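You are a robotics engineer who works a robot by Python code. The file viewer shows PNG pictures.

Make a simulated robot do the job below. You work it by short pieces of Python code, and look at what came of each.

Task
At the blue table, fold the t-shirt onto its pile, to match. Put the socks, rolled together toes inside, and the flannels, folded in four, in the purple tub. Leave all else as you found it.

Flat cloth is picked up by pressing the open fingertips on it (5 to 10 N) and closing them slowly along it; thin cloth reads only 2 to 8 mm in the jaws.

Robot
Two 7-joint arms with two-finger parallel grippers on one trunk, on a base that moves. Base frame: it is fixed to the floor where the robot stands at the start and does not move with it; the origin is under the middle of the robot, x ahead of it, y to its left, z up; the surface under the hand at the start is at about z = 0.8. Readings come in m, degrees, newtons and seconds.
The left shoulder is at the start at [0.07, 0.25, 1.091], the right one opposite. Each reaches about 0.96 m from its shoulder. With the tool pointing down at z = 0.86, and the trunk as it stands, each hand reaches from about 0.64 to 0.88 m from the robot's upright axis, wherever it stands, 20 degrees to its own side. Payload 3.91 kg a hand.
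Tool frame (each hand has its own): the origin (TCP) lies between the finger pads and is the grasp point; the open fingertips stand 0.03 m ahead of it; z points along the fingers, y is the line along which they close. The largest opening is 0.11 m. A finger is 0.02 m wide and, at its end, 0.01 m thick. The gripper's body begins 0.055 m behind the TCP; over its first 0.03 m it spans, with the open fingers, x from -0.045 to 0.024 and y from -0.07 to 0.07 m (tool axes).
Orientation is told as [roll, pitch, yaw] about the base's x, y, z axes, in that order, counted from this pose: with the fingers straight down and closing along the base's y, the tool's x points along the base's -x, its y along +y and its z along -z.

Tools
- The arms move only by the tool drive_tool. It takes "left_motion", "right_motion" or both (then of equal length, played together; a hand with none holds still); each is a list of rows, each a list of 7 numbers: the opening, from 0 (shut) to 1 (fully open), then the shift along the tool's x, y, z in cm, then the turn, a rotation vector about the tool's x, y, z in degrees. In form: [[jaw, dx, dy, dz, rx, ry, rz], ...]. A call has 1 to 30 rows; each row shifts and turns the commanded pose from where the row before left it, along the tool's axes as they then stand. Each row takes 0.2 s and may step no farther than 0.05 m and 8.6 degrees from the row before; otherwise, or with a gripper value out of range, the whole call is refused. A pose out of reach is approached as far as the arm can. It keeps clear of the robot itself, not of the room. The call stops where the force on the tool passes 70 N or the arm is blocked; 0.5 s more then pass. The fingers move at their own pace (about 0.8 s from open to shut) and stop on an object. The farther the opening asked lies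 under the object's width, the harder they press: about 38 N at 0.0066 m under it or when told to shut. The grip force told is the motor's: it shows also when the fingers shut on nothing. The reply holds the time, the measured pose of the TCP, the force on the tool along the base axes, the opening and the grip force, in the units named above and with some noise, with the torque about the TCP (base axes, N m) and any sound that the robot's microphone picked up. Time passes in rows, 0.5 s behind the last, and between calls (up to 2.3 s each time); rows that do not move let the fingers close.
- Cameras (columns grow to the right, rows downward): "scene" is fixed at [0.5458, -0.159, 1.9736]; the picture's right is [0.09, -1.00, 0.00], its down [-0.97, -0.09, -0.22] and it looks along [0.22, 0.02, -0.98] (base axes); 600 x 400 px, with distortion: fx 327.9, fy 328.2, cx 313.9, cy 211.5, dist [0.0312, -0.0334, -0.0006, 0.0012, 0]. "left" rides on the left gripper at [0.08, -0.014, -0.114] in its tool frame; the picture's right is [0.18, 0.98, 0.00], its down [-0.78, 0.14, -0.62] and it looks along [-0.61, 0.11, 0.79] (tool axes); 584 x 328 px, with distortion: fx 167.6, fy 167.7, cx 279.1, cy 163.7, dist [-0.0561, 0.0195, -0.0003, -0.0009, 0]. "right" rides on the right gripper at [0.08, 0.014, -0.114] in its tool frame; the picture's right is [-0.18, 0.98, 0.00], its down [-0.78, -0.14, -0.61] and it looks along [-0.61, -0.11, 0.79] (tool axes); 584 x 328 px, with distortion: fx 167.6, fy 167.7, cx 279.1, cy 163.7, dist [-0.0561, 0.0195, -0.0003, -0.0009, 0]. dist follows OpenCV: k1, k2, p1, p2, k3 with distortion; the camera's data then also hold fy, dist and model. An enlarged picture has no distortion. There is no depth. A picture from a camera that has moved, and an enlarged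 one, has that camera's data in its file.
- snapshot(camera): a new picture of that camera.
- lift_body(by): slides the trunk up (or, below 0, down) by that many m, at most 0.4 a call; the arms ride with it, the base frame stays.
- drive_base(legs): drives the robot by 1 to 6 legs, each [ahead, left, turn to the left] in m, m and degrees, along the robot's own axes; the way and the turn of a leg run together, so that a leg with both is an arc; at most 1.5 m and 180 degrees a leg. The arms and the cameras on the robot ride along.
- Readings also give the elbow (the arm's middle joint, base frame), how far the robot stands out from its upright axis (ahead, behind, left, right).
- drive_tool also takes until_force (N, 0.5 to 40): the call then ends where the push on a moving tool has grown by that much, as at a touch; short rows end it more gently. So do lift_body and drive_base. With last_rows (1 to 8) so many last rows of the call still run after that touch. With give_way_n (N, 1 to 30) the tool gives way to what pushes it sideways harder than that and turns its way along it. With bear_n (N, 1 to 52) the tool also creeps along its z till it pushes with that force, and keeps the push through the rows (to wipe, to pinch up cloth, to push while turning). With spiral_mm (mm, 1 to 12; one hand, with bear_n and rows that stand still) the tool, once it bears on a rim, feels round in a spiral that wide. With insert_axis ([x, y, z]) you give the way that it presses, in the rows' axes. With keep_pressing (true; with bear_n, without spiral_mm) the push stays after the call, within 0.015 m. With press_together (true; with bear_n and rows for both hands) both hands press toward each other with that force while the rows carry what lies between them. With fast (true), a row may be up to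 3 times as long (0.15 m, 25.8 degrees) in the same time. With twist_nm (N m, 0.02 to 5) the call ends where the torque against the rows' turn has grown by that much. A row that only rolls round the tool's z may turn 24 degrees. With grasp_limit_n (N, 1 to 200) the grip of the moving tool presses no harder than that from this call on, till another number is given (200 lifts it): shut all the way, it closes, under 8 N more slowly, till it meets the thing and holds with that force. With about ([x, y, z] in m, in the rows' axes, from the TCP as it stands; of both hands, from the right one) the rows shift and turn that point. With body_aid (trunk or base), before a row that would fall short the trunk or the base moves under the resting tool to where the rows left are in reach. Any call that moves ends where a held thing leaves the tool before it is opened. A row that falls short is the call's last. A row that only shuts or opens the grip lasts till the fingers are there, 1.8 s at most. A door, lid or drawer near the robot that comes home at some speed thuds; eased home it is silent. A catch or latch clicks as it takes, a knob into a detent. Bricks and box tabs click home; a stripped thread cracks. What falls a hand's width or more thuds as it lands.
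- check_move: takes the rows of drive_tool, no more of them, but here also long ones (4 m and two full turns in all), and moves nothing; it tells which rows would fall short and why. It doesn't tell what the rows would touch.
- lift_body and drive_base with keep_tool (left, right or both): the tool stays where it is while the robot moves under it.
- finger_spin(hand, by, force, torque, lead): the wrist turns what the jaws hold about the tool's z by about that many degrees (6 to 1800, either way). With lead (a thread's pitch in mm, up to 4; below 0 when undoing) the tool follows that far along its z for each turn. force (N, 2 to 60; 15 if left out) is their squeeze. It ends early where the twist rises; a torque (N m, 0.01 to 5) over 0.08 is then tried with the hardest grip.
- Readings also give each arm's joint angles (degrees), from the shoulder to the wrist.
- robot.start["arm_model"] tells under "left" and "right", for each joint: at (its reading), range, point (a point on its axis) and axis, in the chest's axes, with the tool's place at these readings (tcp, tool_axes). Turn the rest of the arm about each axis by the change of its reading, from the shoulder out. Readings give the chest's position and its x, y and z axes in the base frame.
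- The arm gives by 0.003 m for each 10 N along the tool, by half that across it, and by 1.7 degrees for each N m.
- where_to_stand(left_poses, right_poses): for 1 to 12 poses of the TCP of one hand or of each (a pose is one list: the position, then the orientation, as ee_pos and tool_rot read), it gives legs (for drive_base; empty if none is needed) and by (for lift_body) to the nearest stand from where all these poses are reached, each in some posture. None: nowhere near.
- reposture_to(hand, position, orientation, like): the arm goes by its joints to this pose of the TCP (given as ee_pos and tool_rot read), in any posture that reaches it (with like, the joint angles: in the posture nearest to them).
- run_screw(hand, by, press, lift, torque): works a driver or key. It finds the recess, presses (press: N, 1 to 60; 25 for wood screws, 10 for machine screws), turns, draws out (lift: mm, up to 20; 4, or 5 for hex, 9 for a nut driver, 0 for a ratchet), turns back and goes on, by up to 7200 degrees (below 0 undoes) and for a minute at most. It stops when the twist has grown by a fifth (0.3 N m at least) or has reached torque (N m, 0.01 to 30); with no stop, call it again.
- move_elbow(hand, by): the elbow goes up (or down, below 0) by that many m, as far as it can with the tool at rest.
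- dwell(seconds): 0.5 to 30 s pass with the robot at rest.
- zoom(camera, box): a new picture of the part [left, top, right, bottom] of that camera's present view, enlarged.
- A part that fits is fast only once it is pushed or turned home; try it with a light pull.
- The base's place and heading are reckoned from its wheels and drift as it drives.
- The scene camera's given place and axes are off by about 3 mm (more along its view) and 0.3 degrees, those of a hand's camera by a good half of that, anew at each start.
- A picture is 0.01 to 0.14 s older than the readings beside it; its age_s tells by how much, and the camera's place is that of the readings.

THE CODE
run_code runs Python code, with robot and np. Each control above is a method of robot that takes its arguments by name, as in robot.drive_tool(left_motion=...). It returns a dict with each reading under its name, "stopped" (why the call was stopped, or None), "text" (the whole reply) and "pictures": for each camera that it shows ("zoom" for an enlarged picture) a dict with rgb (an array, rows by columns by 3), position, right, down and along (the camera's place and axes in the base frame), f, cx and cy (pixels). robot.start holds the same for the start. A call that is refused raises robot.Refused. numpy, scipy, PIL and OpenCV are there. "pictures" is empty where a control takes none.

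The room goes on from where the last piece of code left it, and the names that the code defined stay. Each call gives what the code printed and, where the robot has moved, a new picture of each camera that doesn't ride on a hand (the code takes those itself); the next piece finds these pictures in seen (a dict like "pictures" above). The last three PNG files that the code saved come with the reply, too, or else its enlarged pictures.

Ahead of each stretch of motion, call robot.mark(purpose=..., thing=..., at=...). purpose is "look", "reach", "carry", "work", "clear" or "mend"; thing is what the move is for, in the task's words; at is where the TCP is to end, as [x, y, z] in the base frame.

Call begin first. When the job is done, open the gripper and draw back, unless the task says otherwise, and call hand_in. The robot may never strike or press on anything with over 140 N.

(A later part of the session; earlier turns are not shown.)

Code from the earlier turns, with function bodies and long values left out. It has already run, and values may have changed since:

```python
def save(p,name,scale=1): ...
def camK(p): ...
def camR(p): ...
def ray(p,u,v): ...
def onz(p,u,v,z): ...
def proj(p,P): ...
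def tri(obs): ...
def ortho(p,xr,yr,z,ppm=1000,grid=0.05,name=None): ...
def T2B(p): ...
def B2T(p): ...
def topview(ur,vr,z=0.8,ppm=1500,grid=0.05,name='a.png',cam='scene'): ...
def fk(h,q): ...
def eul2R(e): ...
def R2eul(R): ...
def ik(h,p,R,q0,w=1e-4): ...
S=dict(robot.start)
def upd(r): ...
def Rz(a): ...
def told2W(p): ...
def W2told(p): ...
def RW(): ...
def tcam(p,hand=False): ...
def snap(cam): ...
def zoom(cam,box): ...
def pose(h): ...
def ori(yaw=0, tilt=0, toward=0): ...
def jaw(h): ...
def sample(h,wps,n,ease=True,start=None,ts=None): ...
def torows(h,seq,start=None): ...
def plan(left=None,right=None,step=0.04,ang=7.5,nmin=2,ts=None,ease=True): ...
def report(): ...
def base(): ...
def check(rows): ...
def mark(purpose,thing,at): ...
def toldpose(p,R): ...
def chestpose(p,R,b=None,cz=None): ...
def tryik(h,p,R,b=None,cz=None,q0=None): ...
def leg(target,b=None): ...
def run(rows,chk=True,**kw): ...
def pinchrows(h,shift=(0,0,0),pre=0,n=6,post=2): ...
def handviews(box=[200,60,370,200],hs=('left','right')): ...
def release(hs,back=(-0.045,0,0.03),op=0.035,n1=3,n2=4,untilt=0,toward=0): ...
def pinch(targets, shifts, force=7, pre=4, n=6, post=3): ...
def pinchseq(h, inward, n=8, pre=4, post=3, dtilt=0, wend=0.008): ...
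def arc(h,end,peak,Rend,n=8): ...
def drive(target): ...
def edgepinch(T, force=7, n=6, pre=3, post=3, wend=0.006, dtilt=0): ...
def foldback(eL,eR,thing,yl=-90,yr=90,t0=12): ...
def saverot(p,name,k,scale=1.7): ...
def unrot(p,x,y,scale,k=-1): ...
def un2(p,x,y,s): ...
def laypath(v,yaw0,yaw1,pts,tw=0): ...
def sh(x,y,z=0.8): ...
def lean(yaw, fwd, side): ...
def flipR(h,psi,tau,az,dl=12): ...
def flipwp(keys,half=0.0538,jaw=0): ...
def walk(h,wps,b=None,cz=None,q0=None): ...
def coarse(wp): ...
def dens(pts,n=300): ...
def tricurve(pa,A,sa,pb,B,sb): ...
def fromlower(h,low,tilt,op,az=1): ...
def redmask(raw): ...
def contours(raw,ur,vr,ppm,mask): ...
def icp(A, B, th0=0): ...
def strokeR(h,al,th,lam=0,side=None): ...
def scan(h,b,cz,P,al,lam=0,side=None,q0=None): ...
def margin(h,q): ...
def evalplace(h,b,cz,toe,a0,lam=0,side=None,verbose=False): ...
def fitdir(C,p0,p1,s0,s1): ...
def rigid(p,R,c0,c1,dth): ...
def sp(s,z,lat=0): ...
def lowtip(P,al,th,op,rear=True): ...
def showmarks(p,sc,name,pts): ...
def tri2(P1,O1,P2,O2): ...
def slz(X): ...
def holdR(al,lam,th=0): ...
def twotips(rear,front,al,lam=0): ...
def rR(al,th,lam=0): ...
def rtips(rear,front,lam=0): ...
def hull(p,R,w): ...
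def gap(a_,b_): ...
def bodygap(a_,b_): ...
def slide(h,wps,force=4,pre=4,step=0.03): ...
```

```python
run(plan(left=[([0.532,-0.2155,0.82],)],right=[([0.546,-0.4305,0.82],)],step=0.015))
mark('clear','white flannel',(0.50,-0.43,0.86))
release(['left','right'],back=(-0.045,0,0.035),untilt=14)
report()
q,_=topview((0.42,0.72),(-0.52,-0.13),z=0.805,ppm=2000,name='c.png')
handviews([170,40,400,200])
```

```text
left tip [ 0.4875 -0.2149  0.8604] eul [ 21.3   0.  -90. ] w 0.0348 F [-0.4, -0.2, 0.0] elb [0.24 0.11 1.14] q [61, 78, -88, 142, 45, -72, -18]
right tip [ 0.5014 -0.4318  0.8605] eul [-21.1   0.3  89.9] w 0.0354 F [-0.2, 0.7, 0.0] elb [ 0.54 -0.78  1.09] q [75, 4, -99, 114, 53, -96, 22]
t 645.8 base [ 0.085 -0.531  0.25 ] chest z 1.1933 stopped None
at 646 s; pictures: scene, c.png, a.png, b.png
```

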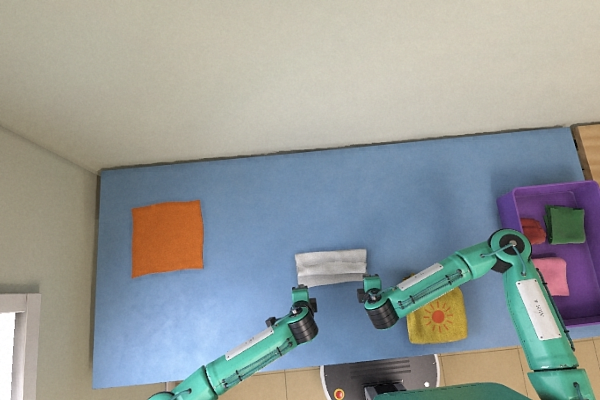

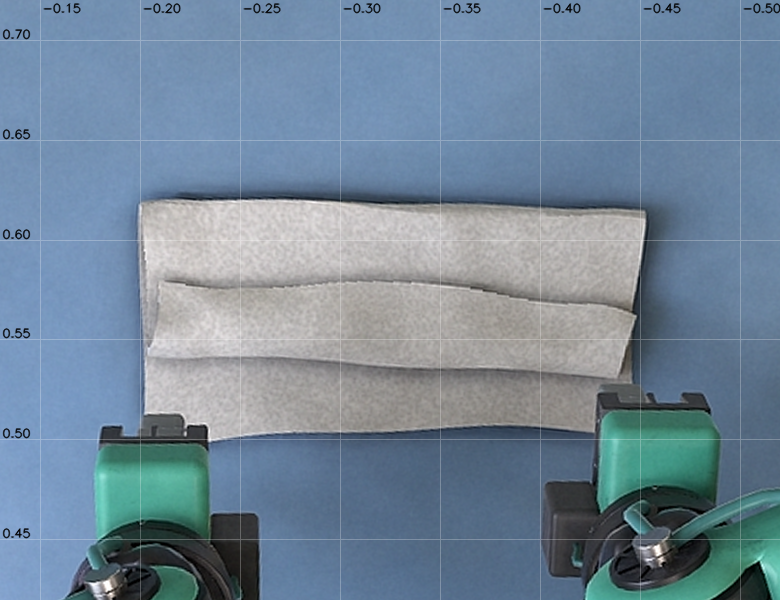

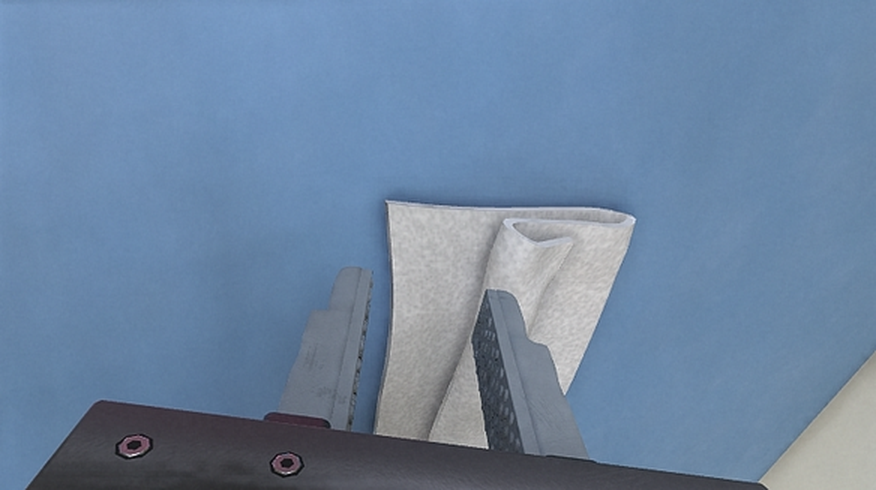

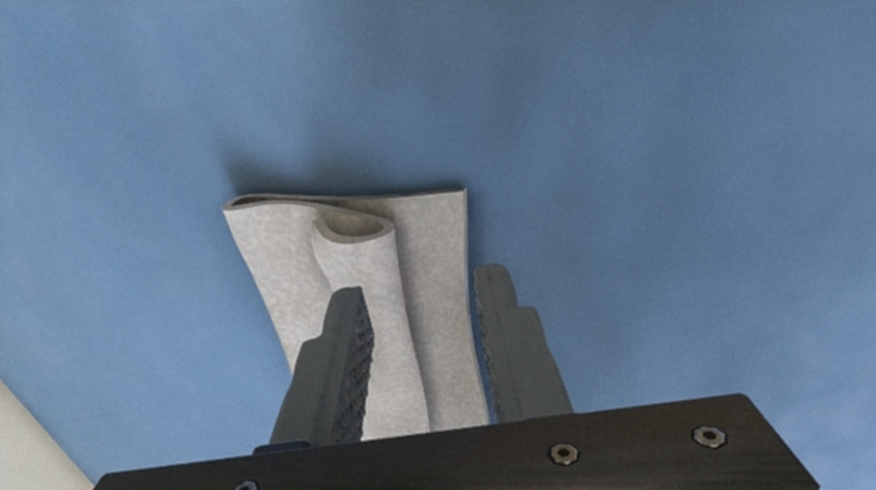

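```python
qL=zoom('left',[260,75,345,135]); save(qL,'a.png',2)
qR=zoom('right',[215,70,310,135]); save(qR,'b.png',2)
qS,_=topview((0.48,0.64),(-0.47,-0.18),z=0.81,ppm=3500,grid=0.02,name='c.png')
```

```text
at 646 s; pictures: a.png, b.png, c.png
```

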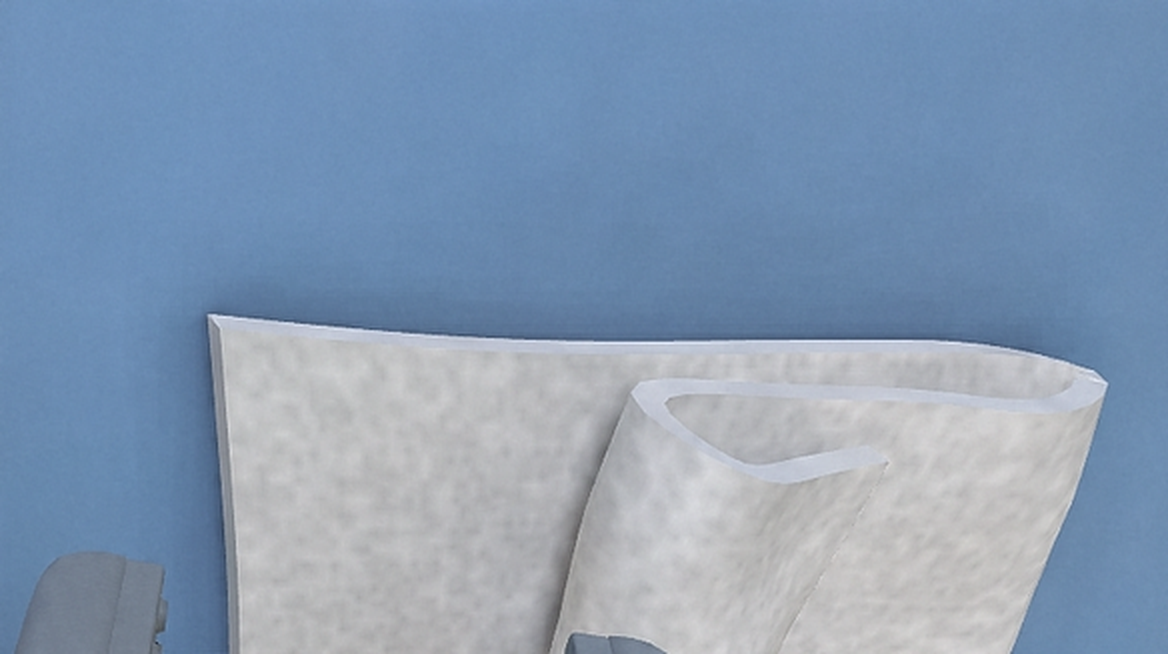

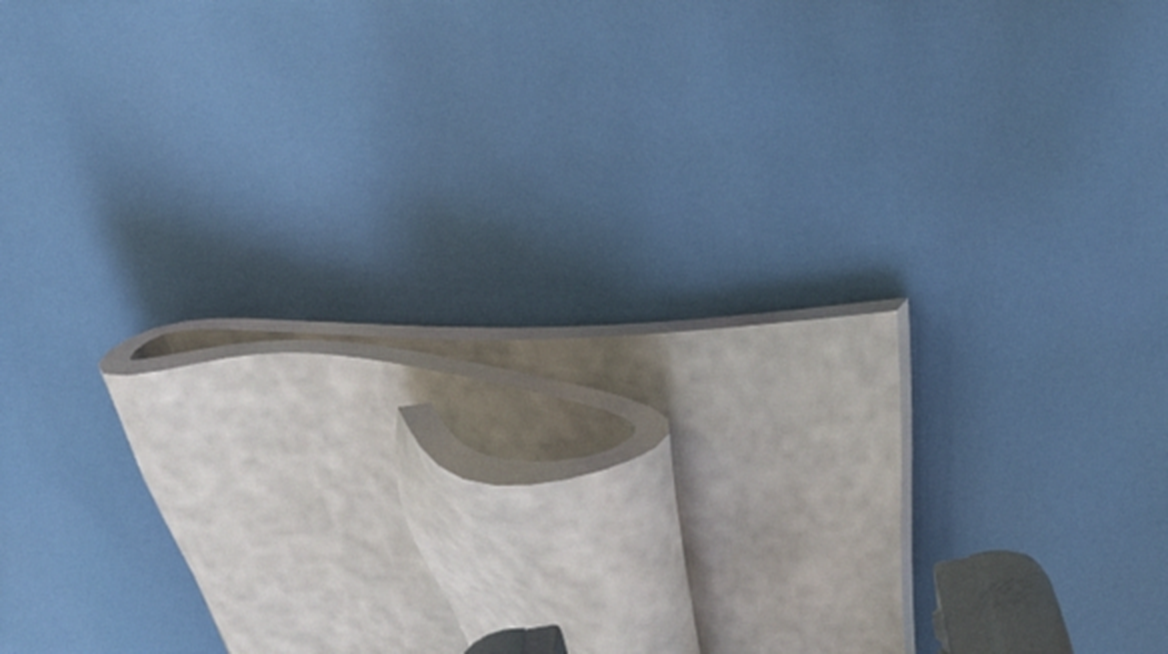

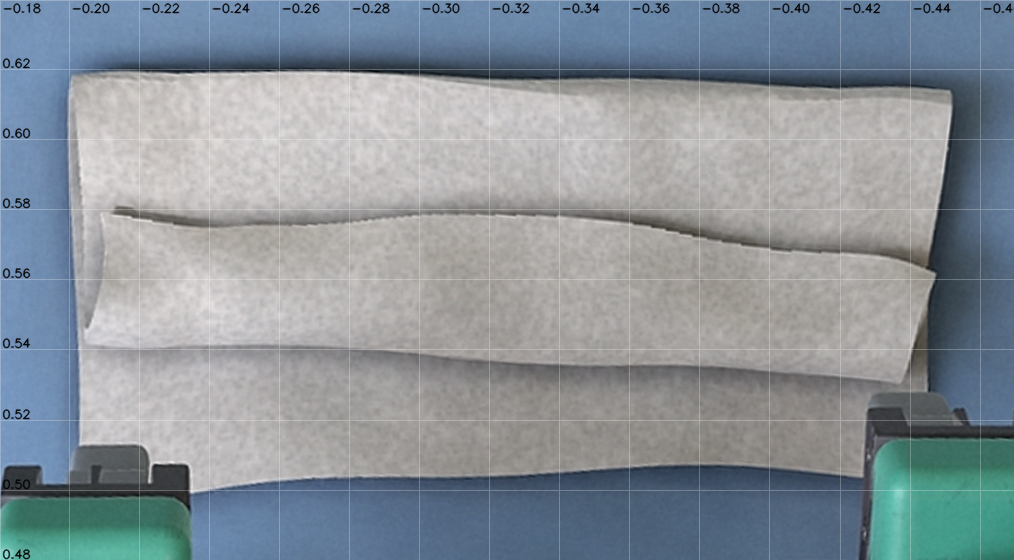

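```python
def sc(u,v,z=0.81):
    x=proj(qS,np.array([[u,v,z]]))[0]; return (qS,x[0],x[1])
for lab,q,px,s in [('L flap corner',qL,(887,463),(0.579,-0.2095)),('L apex',qL,(632,395),(0.5415,-0.2045)),('L main fold',qL,(1107,384),(0.6185,-0.2005)),
                   ('R flap corner',qR,(399,410),(0.562,-0.447)),('R apex',qR,(669,432),(0.5305,-0.4375)),('R main fold',qR,(102,368),(0.614,-0.452))]:
    X,e=tri([(q,px[0]/2,px[1]/2),sc(*s)]); print(lab,X.round(4),np.round(e,4))
print('L near corner',onz(qL,218/2,328/2,0.803).round(4),'R near corner',onz(qR,898/2,311/2,0.803).round(4))
print(qL['position'],qR['position'])
for d in (0.14,0.16,0.18):
    print(d,gap((np.array([0.55,-0.325+d/2,0.81]),ori(-90)),(np.array([0.55,-0.325-d/2,0.81]),ori(90))))
```

```text
L flap corner [ 0.5784 -0.2098  0.8211] [0.0003 0.0003]
L apex [ 0.5416 -0.2044  0.8162] [0.0005 0.0005]
L main fold [ 0.618  -0.2011  0.813 ] [0.0004 0.0004]
R flap corner [ 0.5618 -0.4459  0.8203] [0.0006 0.0006]
R apex [ 0.5307 -0.4379  0.8099] [0.0004 0.0004]
R main fold [ 0.6136 -0.4514  0.8136] [0. 0.]
L near corner [ 0.4946 -0.2032  0.803 ] R near corner [ 0.5017 -0.449   0.803 ]
[ 0.42241092 -0.13530243  0.9891    ] [ 0.43663592 -0.51039247  0.9891    ]
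Traceback (most recent call last):
  File "code212", line 9, in <module>
    print(d,gap((np.array([0.55,-0.325+d/2,0.81]),ori(-90)),(np.array([0.55,-0.325-d/2,0.81]),ori(90))))
            ~~~^^^^^^^^^^^^^^^^^^^^^^^^^^^^^^^^^^^^^^^^^^^^^^^^^^^^^^^^^^^^^^^^^^^^^^^^^^^^^^^^^^^^^^^^
  File "code171", line 18, in gap
    def gap(a_,b_): return cKDTree(hull(*a_)).query(hull(*b_))[0].min()
                                   ~~~~^^^^^
TypeError: hull() missing 1 required positional argument: 'w'
at 646 s; pictures: none, as the robot has not moved
```

```python
wS=0.05; jS=wS/0.11
def farf(F,yaw,tilt=10):
    R=ori(yaw,tilt,180); y=R[:,1]*np.sign(R[0,1]); return (np.array(F,float)-y*wS/2,R,jS)
print(gap((*farf((0.55,-0.245,0.81),-90)[:2],wS),(*farf((0.55,-0.405,0.81),90)[:2],wS)))
wl=[farf((0.565,-0.235,0.862),-90,2),farf((0.585,-0.245,0.838),-90),farf((0.585,-0.245,0.8115),-90)]
wr=[farf((0.565,-0.413,0.862),90,2),farf((0.578,-0.405,0.838),90),farf((0.578,-0.405,0.810),90)]
walk('left',wl+[farf((0.47,-0.245,0.84),-90)]); walk('right',wr+[farf((0.465,-0.405,0.84),90)])
mark('mend','white flannel',wr[-1][0])
run(plan(left=wl,right=wr,step=0.022))
report()
handviews([200,60,370,200])
```

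```text
0.07
left [ 0.54  -0.235  0.863] err 0.0 q [68, 63, -83, 122, 77, -86, -32] el [0.33 0.07 1.12] wr [ 0.54 -0.24  1.08] camz 1.007
left [ 0.56  -0.245  0.842] err 0.0 q [68, 57, -84, 112, 83, -89, -36] el [0.37 0.04 1.11] wr [ 0.59 -0.25  1.06] camz 0.984
left [ 0.56  -0.245  0.816] err 0.0 q [66, 56, -85, 110, 80, -87, -36] el [0.37 0.04 1.1 ] wr [ 0.59 -0.25  1.03] camz 0.958
left [ 0.445 -0.245  0.844] err 0.0 q [64, 66, -86, 131, 79, -86, -26] el [0.31 0.08 1.12] wr [ 0.48 -0.25  1.06] camz 0.986
right [ 0.54  -0.413  0.863] err 0.0 q [71, 4, -87, 95, 74, -93, 1] el [ 0.53 -0.78  1.07] wr [ 0.54 -0.41  1.08] camz 1.007
right [ 0.553 -0.405  0.842] err 0.0 q [69, 2, -86, 86, 79, -93, -6] el [ 0.53 -0.77  1.05] wr [ 0.59 -0.41  1.06] camz 0.984
right [ 0.553 -0.405  0.814] err 0.0 q [67, 2, -87, 85, 77, -91, -7] el [ 0.52 -0.77  1.04] wr [ 0.59 -0.41  1.03] camz 0.956
right [ 0.44  -0.405  0.844] err 0.0 q [66, 2, -88, 103, 76, -94, 10] el [ 0.52 -0.77  1.03] wr [ 0.47 -0.41  1.06] camz 0.986
left tip [ 0.5603 -0.2452  0.8154] eul [-10.3   0.  -90.1] w 0.0487 F [0.6, 0.0, -0.4] elb [0.37 0.04 1.1 ] q [68, 56, -87, 110, 81, -86, -36]
right tip [ 0.5528 -0.4045  0.8144] eul [ 9.9 -0.1 90. ] w 0.0484 F [-0.2, 0.3, 0.2] elb [ 0.53 -0.77  1.05] q [68, 2, -88, 86, 78, -90, -6]
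t 648.1 base [ 0.085 -0.531  0.25 ] chest z 1.1939 stopped None
at 648 s; pictures: scene, a.png, b.png
```

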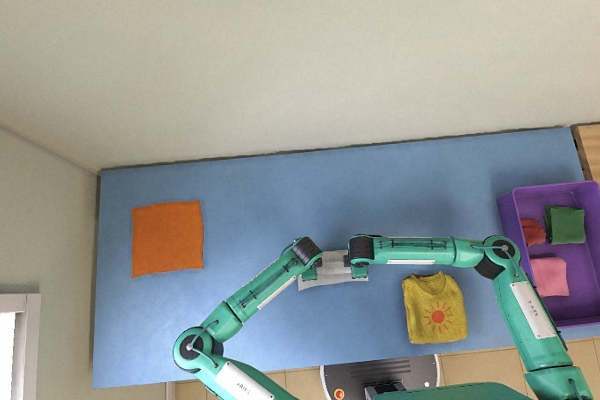

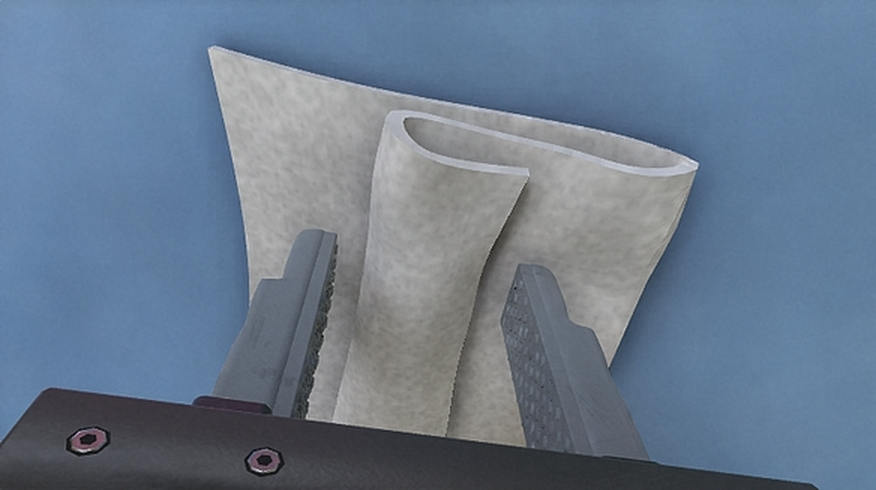

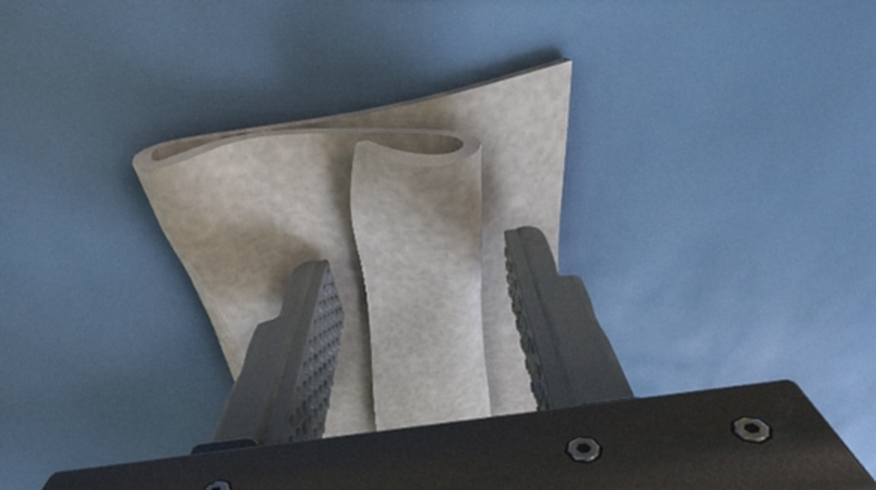

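```python
def farf(F,yaw,w,tilt=10):
    R=ori(yaw,tilt,180); y=R[:,1]*np.sign(R[0,1]); return (np.array(F,float)-y*w/2,R,w/0.11)
wl=[farf((0.566,-0.245,0.812),-90,0.056),farf((0.535,-0.245,0.820),-90,0.066),farf((0.497,-0.245,0.824),-90,0.07),farf((0.478,-0.243,0.842),-90,0.07)]
wr=[farf((0.559,-0.405,0.8105),90,0.056),farf((0.528,-0.405,0.819),90,0.066),farf((0.492,-0.405,0.823),90,0.07),farf((0.475,-0.407,0.842),90,0.07)]
mark('mend','white flannel',wr[-1][0])
run(plan(left=wl,right=wr,step=0.012))
report()
qS,_=topview((0.42,0.72),(-0.52,-0.13),z=0.805,ppm=2000,name='c.png')
handviews([170,40,400,200])
```

```text
left tip [ 0.4437 -0.2429  0.8479] eul [ -9.8  -0.1 -90. ] w 0.0708 F [0.4, 0.4, -0.7] elb [0.31 0.08 1.13] q [67, 67, -88, 132, 79, -86, -25]
right tip [ 0.4404 -0.4077  0.8474] eul [10.   0.  90.1] w 0.0693 F [-0.2, 0.3, -0.4] elb [ 0.53 -0.78  1.04] q [68, 3, -90, 104, 78, -93, 12]
t 651.3 base [ 0.085 -0.531  0.25 ] chest z 1.1936 stopped None
at 651 s; pictures: scene, c.png, a.png, b.png
```

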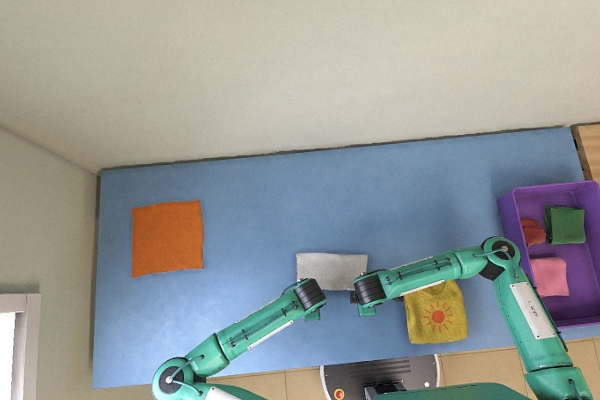

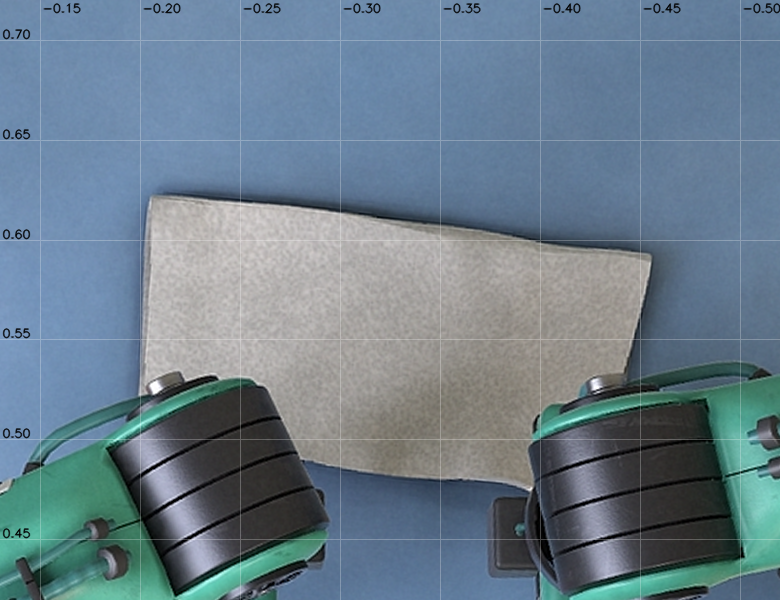

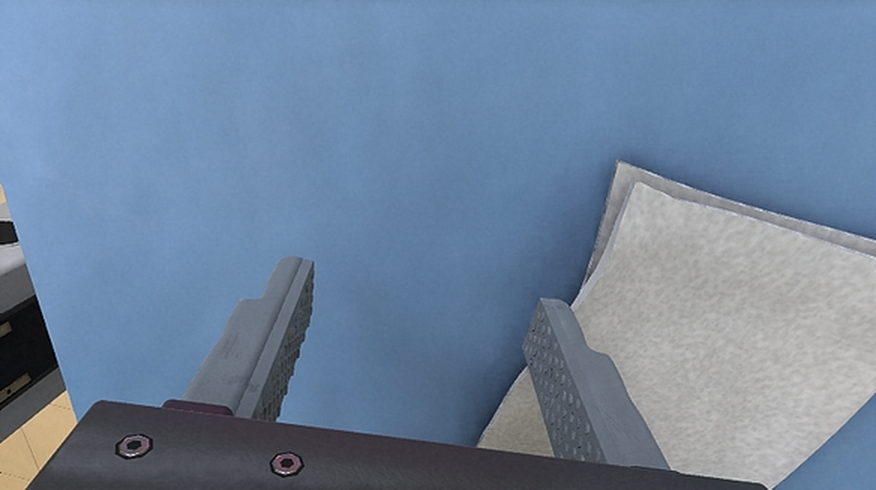

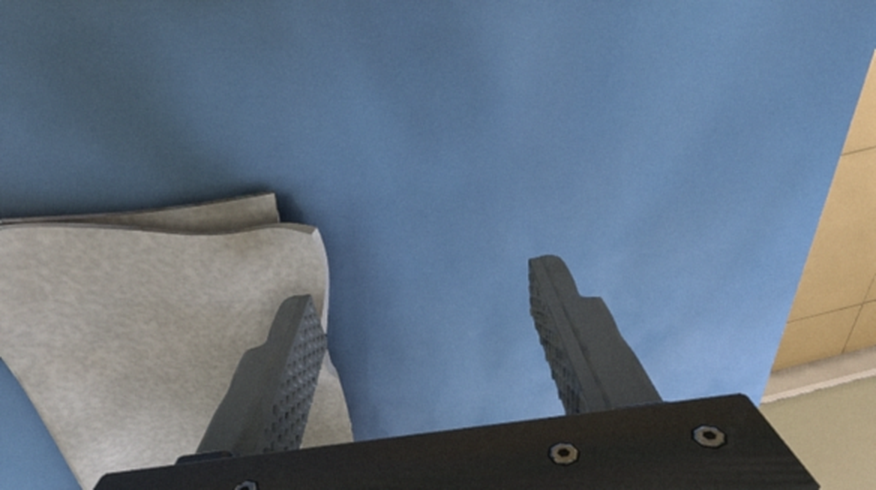

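```python
qR=zoom('right',[150,60,320,200]); save(qR,'a.png',1.5)
ortho(qR,(0.44,0.62),(-0.48,-0.30),0.805,ppm=4000,grid=0.02,name='b.png')
qL=zoom('left',[270,50,460,200]); ortho(qL,(0.45,0.65),(-0.36,-0.17),0.805,ppm=4000,grid=0.02,name='c.png');
```

```text
at 651 s; pictures: a.png, b.png, c.png
```

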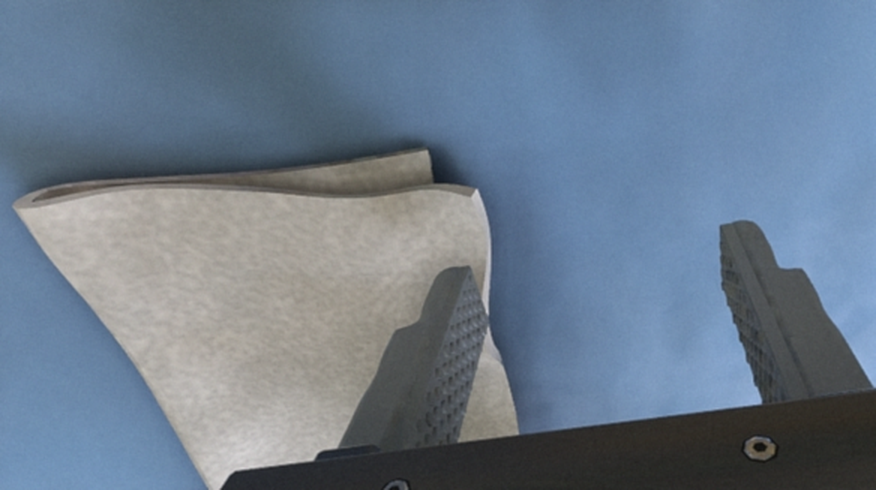

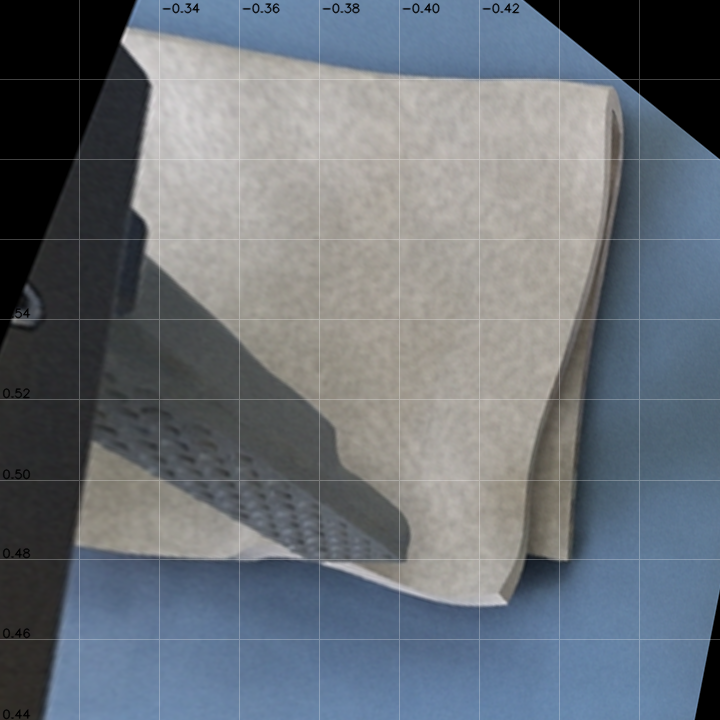

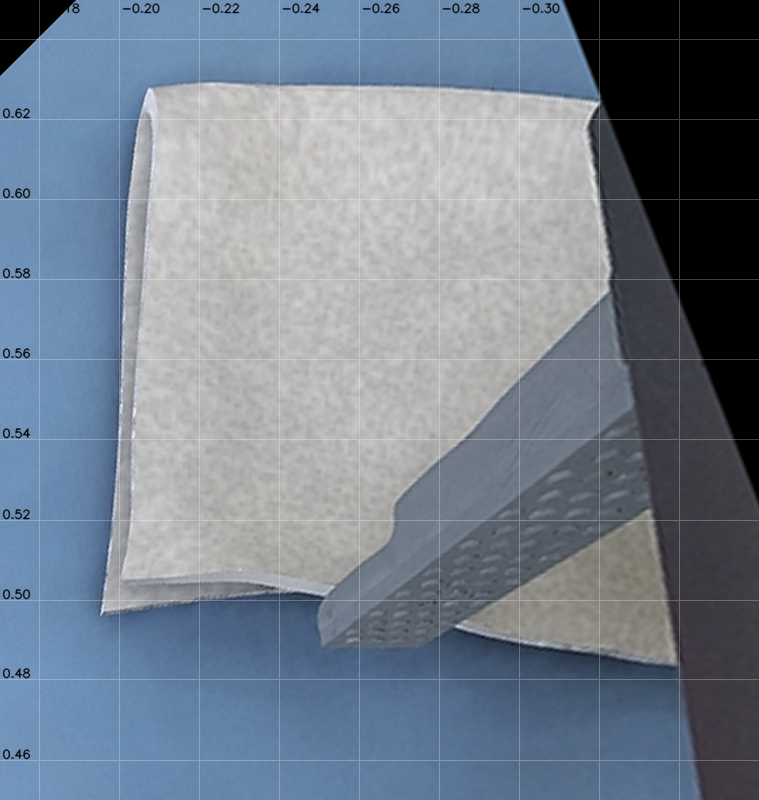

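```python
wr=[([0.47,-0.39,0.875],ori(62),0.072/0.11),([0.525,-0.342,0.86],ori(0)),([0.535,-0.335,0.828],ori(-6.4))]
walk('right',wr+[([0.535,-0.335,0.805],ori(-6.4)),([0.54,-0.345,0.95],ori(-6.4)),([0.53,-0.6,1.05],ori(-35)),([0.46,-0.95,1.06],ori(-80)),([0.39,-1.15,1.04],ori(-90,15,180)),([0.375,-1.16,0.93],ori(-90,28,180)),([0.465,-1.16,0.83],ori(-90,36,180))])
wl=[([0.47,-0.20,0.88],ori(-90),0.078/0.11),([0.62,0.05,0.89],ori(-90)),([0.706,0.157,0.85],ori(-90))]
walk('left',wl)
print(robot.start['arm_model']['right'])
```

```text
right [ 0.47  -0.39   0.875] err 0.0 q [70, -1, -88, 103, 71, -97, 41] el [ 0.53 -0.75  1.06] wr [ 0.47 -0.39  1.1 ] camz 1.019
right [ 0.525 -0.342  0.86 ] err 0.0 q [64, -7, -81, 88, 63, -100, 91] el [ 0.51 -0.71  1.02] wr [ 0.52 -0.34  1.08] camz 1.004
right [ 0.535 -0.335  0.828] err 0.0 q [62, -8, -82, 83, 61, -97, 94] el [ 0.5  -0.7   1.01] wr [ 0.53 -0.34  1.05] camz 0.972
right [ 0.535 -0.335  0.805] err 0.0 q [60, -8, -84, 82, 59, -95, 93] el [ 0.49 -0.7   1.  ] wr [ 0.53 -0.34  1.03] camz 0.949
right [ 0.54  -0.345  0.95 ] err 0.0 q [70, -8, -74, 88, 69, -107, 97] el [ 0.52 -0.7   1.07] wr [ 0.54 -0.35  1.17] camz 1.094
right [ 0.53 -0.6   1.05] err 0.0 q [78, 27, -64, 120, 90, -113, 126] el [ 0.51 -0.94  1.13] wr [ 0.53 -0.6   1.27] camz 1.194
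right [ 0.46 -0.95  1.06] err 0.0 q [79, 90, -63, 131, 101, -102, 123] el [ 0.18 -1.18  1.2 ] wr [ 0.46 -0.95  1.28] camz 1.204
right [ 0.39 -1.15  1.04] err 0.0 q [74, 105, -69, 110, 98, -109, 97] el [ 0.07 -1.17  1.22] wr [ 0.44 -1.15  1.25] camz 1.179
right [ 0.375 -1.16   0.93 ] err 0.0 q [65, 99, -80, 105, 93, -104, 96] el [ 0.12 -1.18  1.22] wr [ 0.47 -1.16  1.12] camz 1.057
right [ 0.465 -1.16   0.83 ] err 0.0 q [62, 78, -84, 82, 90, -104, 94] el [ 0.25 -1.17  1.15] wr [ 0.59 -1.16  1.01] camz 0.946
left [ 0.47 -0.2   0.88] err 0.0 q [69, 76, -85, 134, 75, -82, -31] el [0.26 0.1  1.15] wr [ 0.47 -0.2   1.1 ] camz 1.024
left [0.62 0.05 0.89] err 0.0 q [72, 77, -81, 89, 86, -82, -78] el [0.25 0.11 1.16] wr [0.62 0.05 1.11] camz 1.034
left [0.706 0.157 0.85 ] err 0.0 q [72, 61, -81, 50, 88, -80, -102] el [0.35 0.06 1.13] wr [0.7  0.16 1.07] camz 0.994
{'at': [114.99, 53.22, -91.7, 121.96, -67.63, 97.64, -110.03], 'range': [[-66.0, 170.0], [-23.0, 147.0], [-147.0, 147.0], [2.0, 144.0], [-164.0, 164.0], [-115.0, 115.0], [-172.0, 172.0]], 'point': [[0.066, -0.1743, 0.0006], [0.066, -0.2499, 0.0006], [0.131, -0.346, 0.0312], [0.2974, -0.5583, 0.1089], [0.3545, -0.4552, 0.1321], [0.4397, -0.2208, 0.1652], [0.44, -0.221, 0.1102]], 'axis': [[0.0, -1.0, 0.0001], [0.4258, -0.0001, -0.9048], [0.5417, -0.8009, 0.2551], [-0.4041, 0.0179, 0.9145], [0.3387, 0.9317, 0.1314], [-0.9396, 0.3423, -0.0058], [0.0049, -0.0035, -1.0]], 'slides': [False, False, False, False, False, False, False], 'tcp': [0.4407, -0.2214, -0.0248], 'tool_axes': [[-1.0, -0.0002, -0.0049], [-0.0002, 1.0, -0.0035], [0.0049, -0.0035, -1.0]]}
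at 651 s; pictures: none, as the robot has not moved
```

```python
mark('reach','white flannel',(0.535,-0.335,0.805))
wr=[([0.462,-0.395,0.872],ori(66),0.072/0.11),([0.515,-0.35,0.865],ori(12)),([0.535,-0.335,0.835],ori(-6.4))]
wl=[([0.47,-0.18,0.88],ori(-90),0.078/0.11),([0.63,0.06,0.885],ori(-90)),([0.706,0.157,0.85],ori(-90))]
run(plan(left=wl,right=wr,step=0.045,ang=8.2,ts=[0.27,0.76,1]))
report()
qS,_=topview((0.42,0.72),(-0.52,-0.13),z=0.805,ppm=2000,name='c.png')
q=snap('right'); save(q,'a.png',2)
q=zoom('right',[130,30,440,200]); ortho(q,(0.44,0.66),(-0.48,-0.17),0.805,ppm=3000,grid=0.02,name='b.png');
```

```text
left tip [0.7057 0.1574 0.8505] eul [ -0.2   0.3 -90. ] w 0.0777 F [0.2, -0.3, -0.5] elb [0.35 0.07 1.14] q [73, 62, -81, 52, 87, -80, -101]
right tip [ 0.5353 -0.3348  0.8358] eul [-0.2 -0.4 -6.4] w 0.0722 F [0.2, 0.2, 0.0] elb [ 0.51 -0.7   1.02] q [64, -7, -83, 85, 62, -97, 96]
t 655.9 base [ 0.085 -0.531  0.25 ] chest z 1.1929 stopped None
at 656 s; pictures: scene, c.png, a.png, b.png
```

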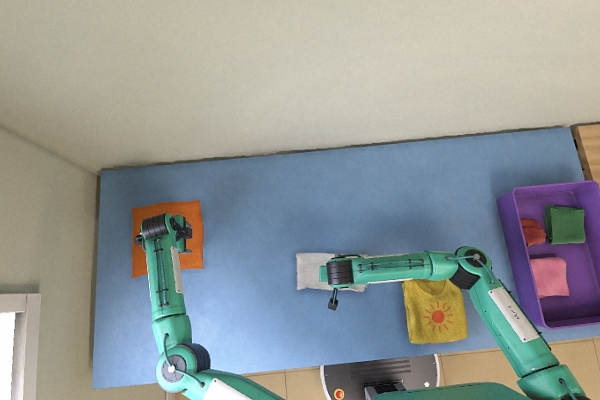

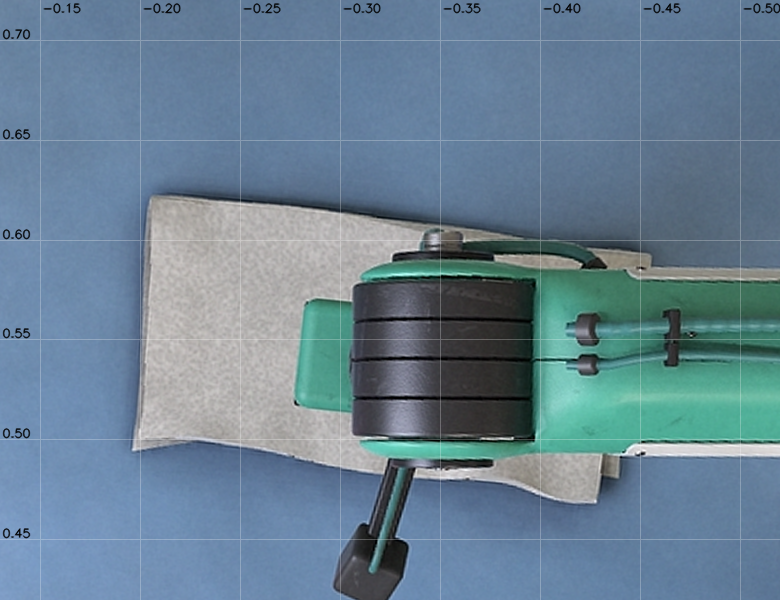

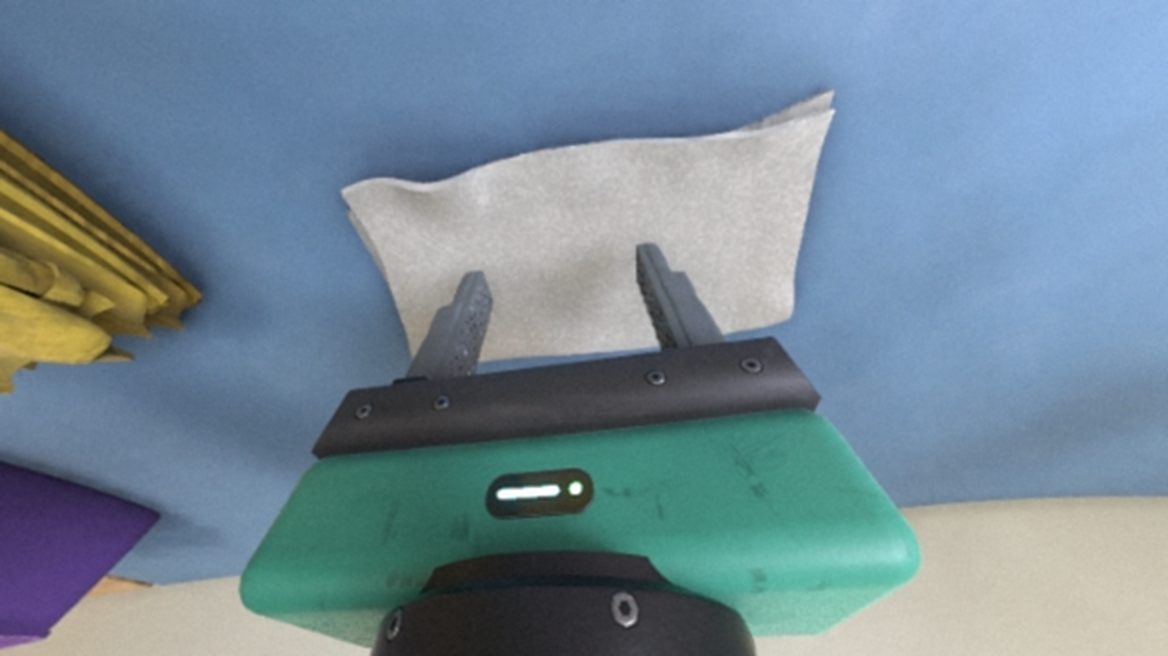

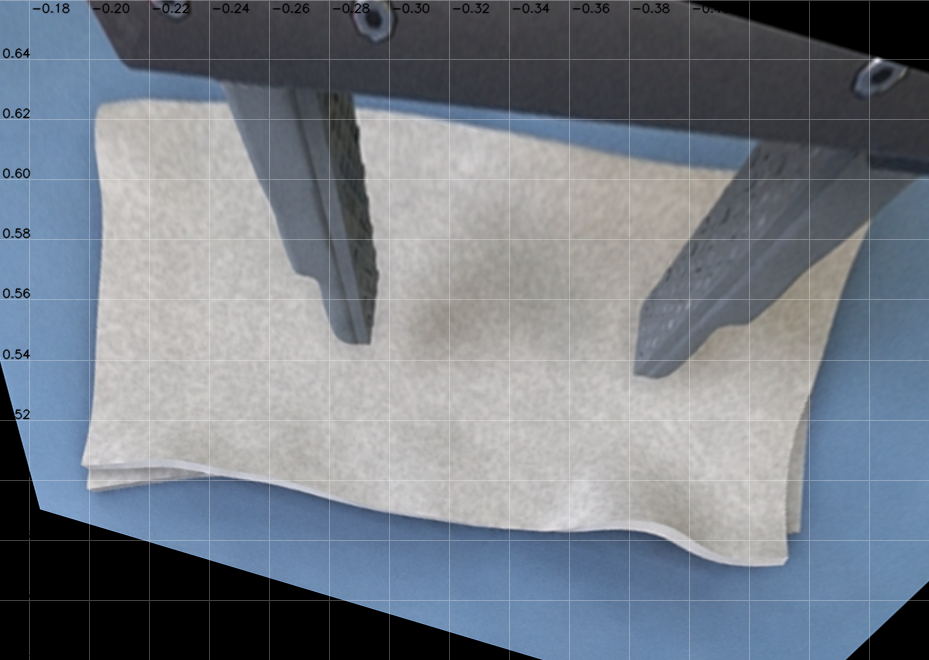

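```python
pinch({'right':[0.535,-0.335,0.811]},{'right':(0,0,0)},force=7,pre=3,n=9,post=2)
report()
save(snap('right'),'a.png',1.5)
print(S['right_gripper_width'])
```

```text
left tip [0.7055 0.1575 0.8506] eul [ -0.2   0.3 -90. ] w 0.0777 F [0.2, 0.2, -0.4] elb [0.35 0.07 1.14] q [73, 62, -81, 52, 87, -80, -101]
right tip [ 0.5348 -0.3341  0.8063] eul [ 0.5 -0.2 -6.2] w 0.011 F [-2.0, 0.9, 7.4] elb [ 0.5  -0.71  1.  ] q [61, -7, -84, 84, 60, -94, 95]
t 661.3 base [ 0.085 -0.531  0.25 ] chest z 1.1929 stopped None
0.011
at 661 s; pictures: scene, a.png
```

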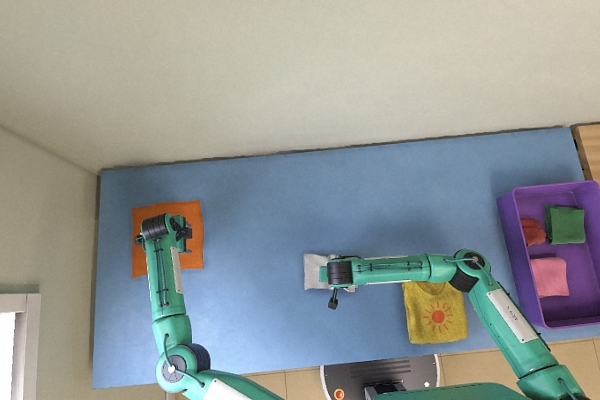

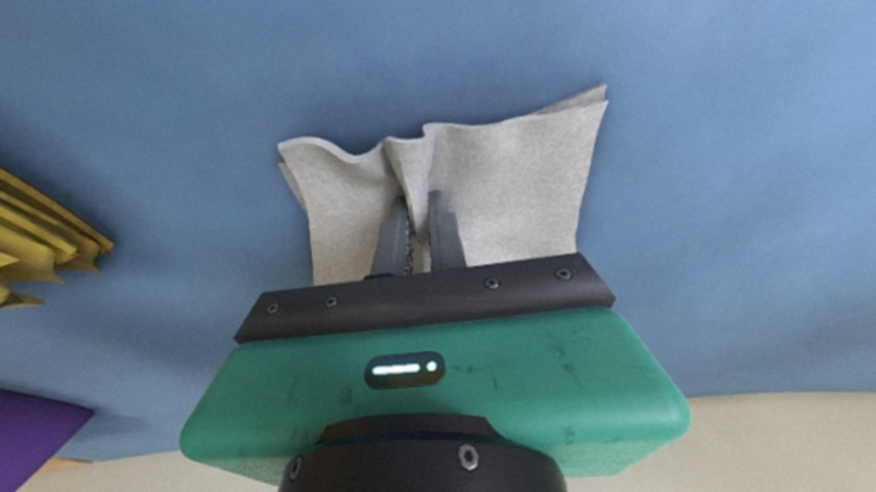

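```python
q=zoom('right',[225,60,335,185]); save(q,'a.png',2)
qS,_=topview((0.42,0.72),(-0.52,-0.13),z=0.805,ppm=2000,name='c.png')
q=zoom('left',[100,100,584,328]); save(snap('left'),'b.png',2)
```

```text
at 661 s; pictures: a.png, c.png, b.png
```

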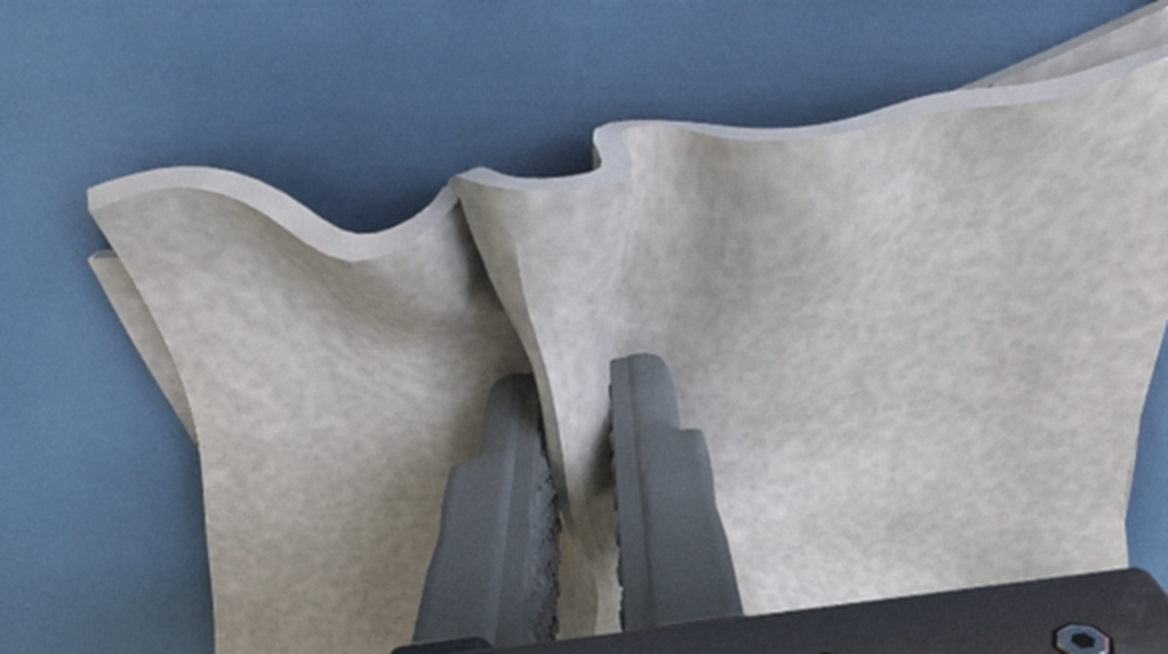

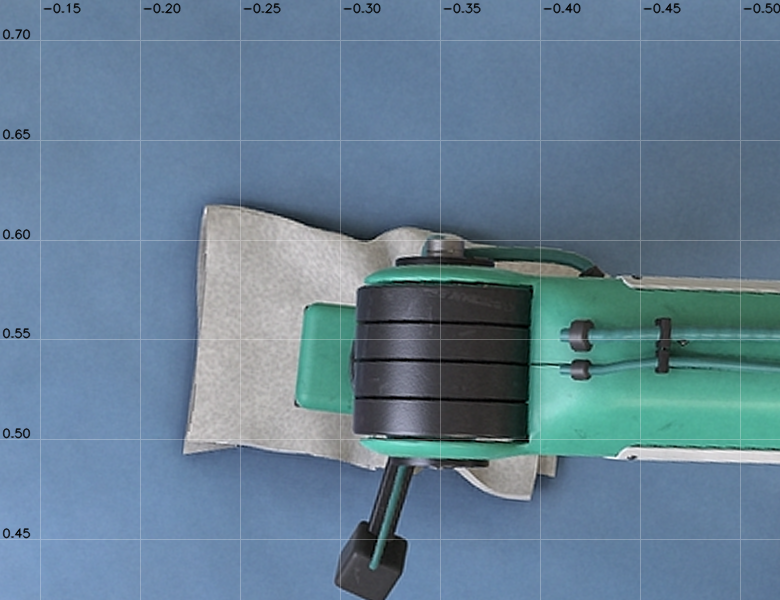

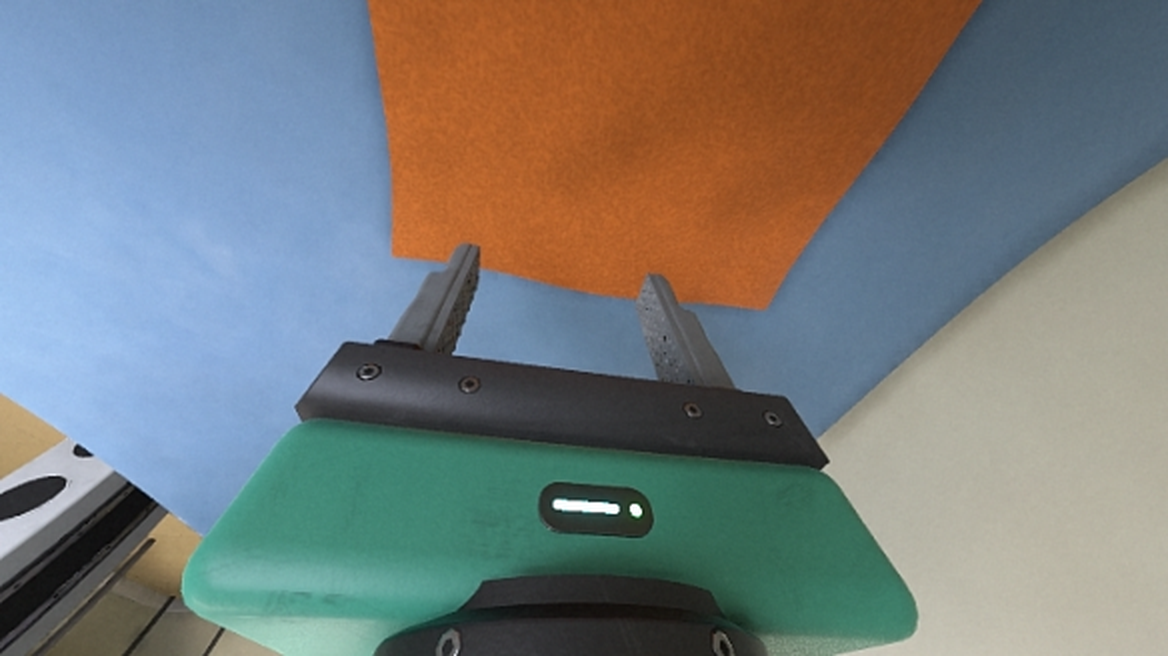

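```python
mark('carry','white flannel',(0.39,-1.15,1.04))
run(plan(right=[([0.536,-0.336,0.90],ori(-6.4)),([0.54,-0.37,0.985],ori(-9))],step=0.03))
report()
q=zoom('right',[200,50,360,200]); save(q,'a.png',2)
save(zoom('left',[150,150,350,300]),'b.png',1.5)
```

```text
left tip [0.7059 0.1576 0.8503] eul [ -0.2   0.3 -90. ] w 0.0777 F [0.3, 0.2, -0.6] elb [0.35 0.07 1.14] q [73, 62, -81, 52, 87, -80, -101]
right tip [ 0.541  -0.3695  0.9826] eul [-0.4  0.  -9. ] w 0.0104 F [-0.5, 0.5, -0.4] elb [ 0.55 -0.74  1.15] q [84, -3, -82, 93, 84, -99, 105]
t 663.6 base [ 0.085 -0.531  0.25 ] chest z 1.1954 stopped None
at 665 s; pictures: scene, a.png, b.png
```

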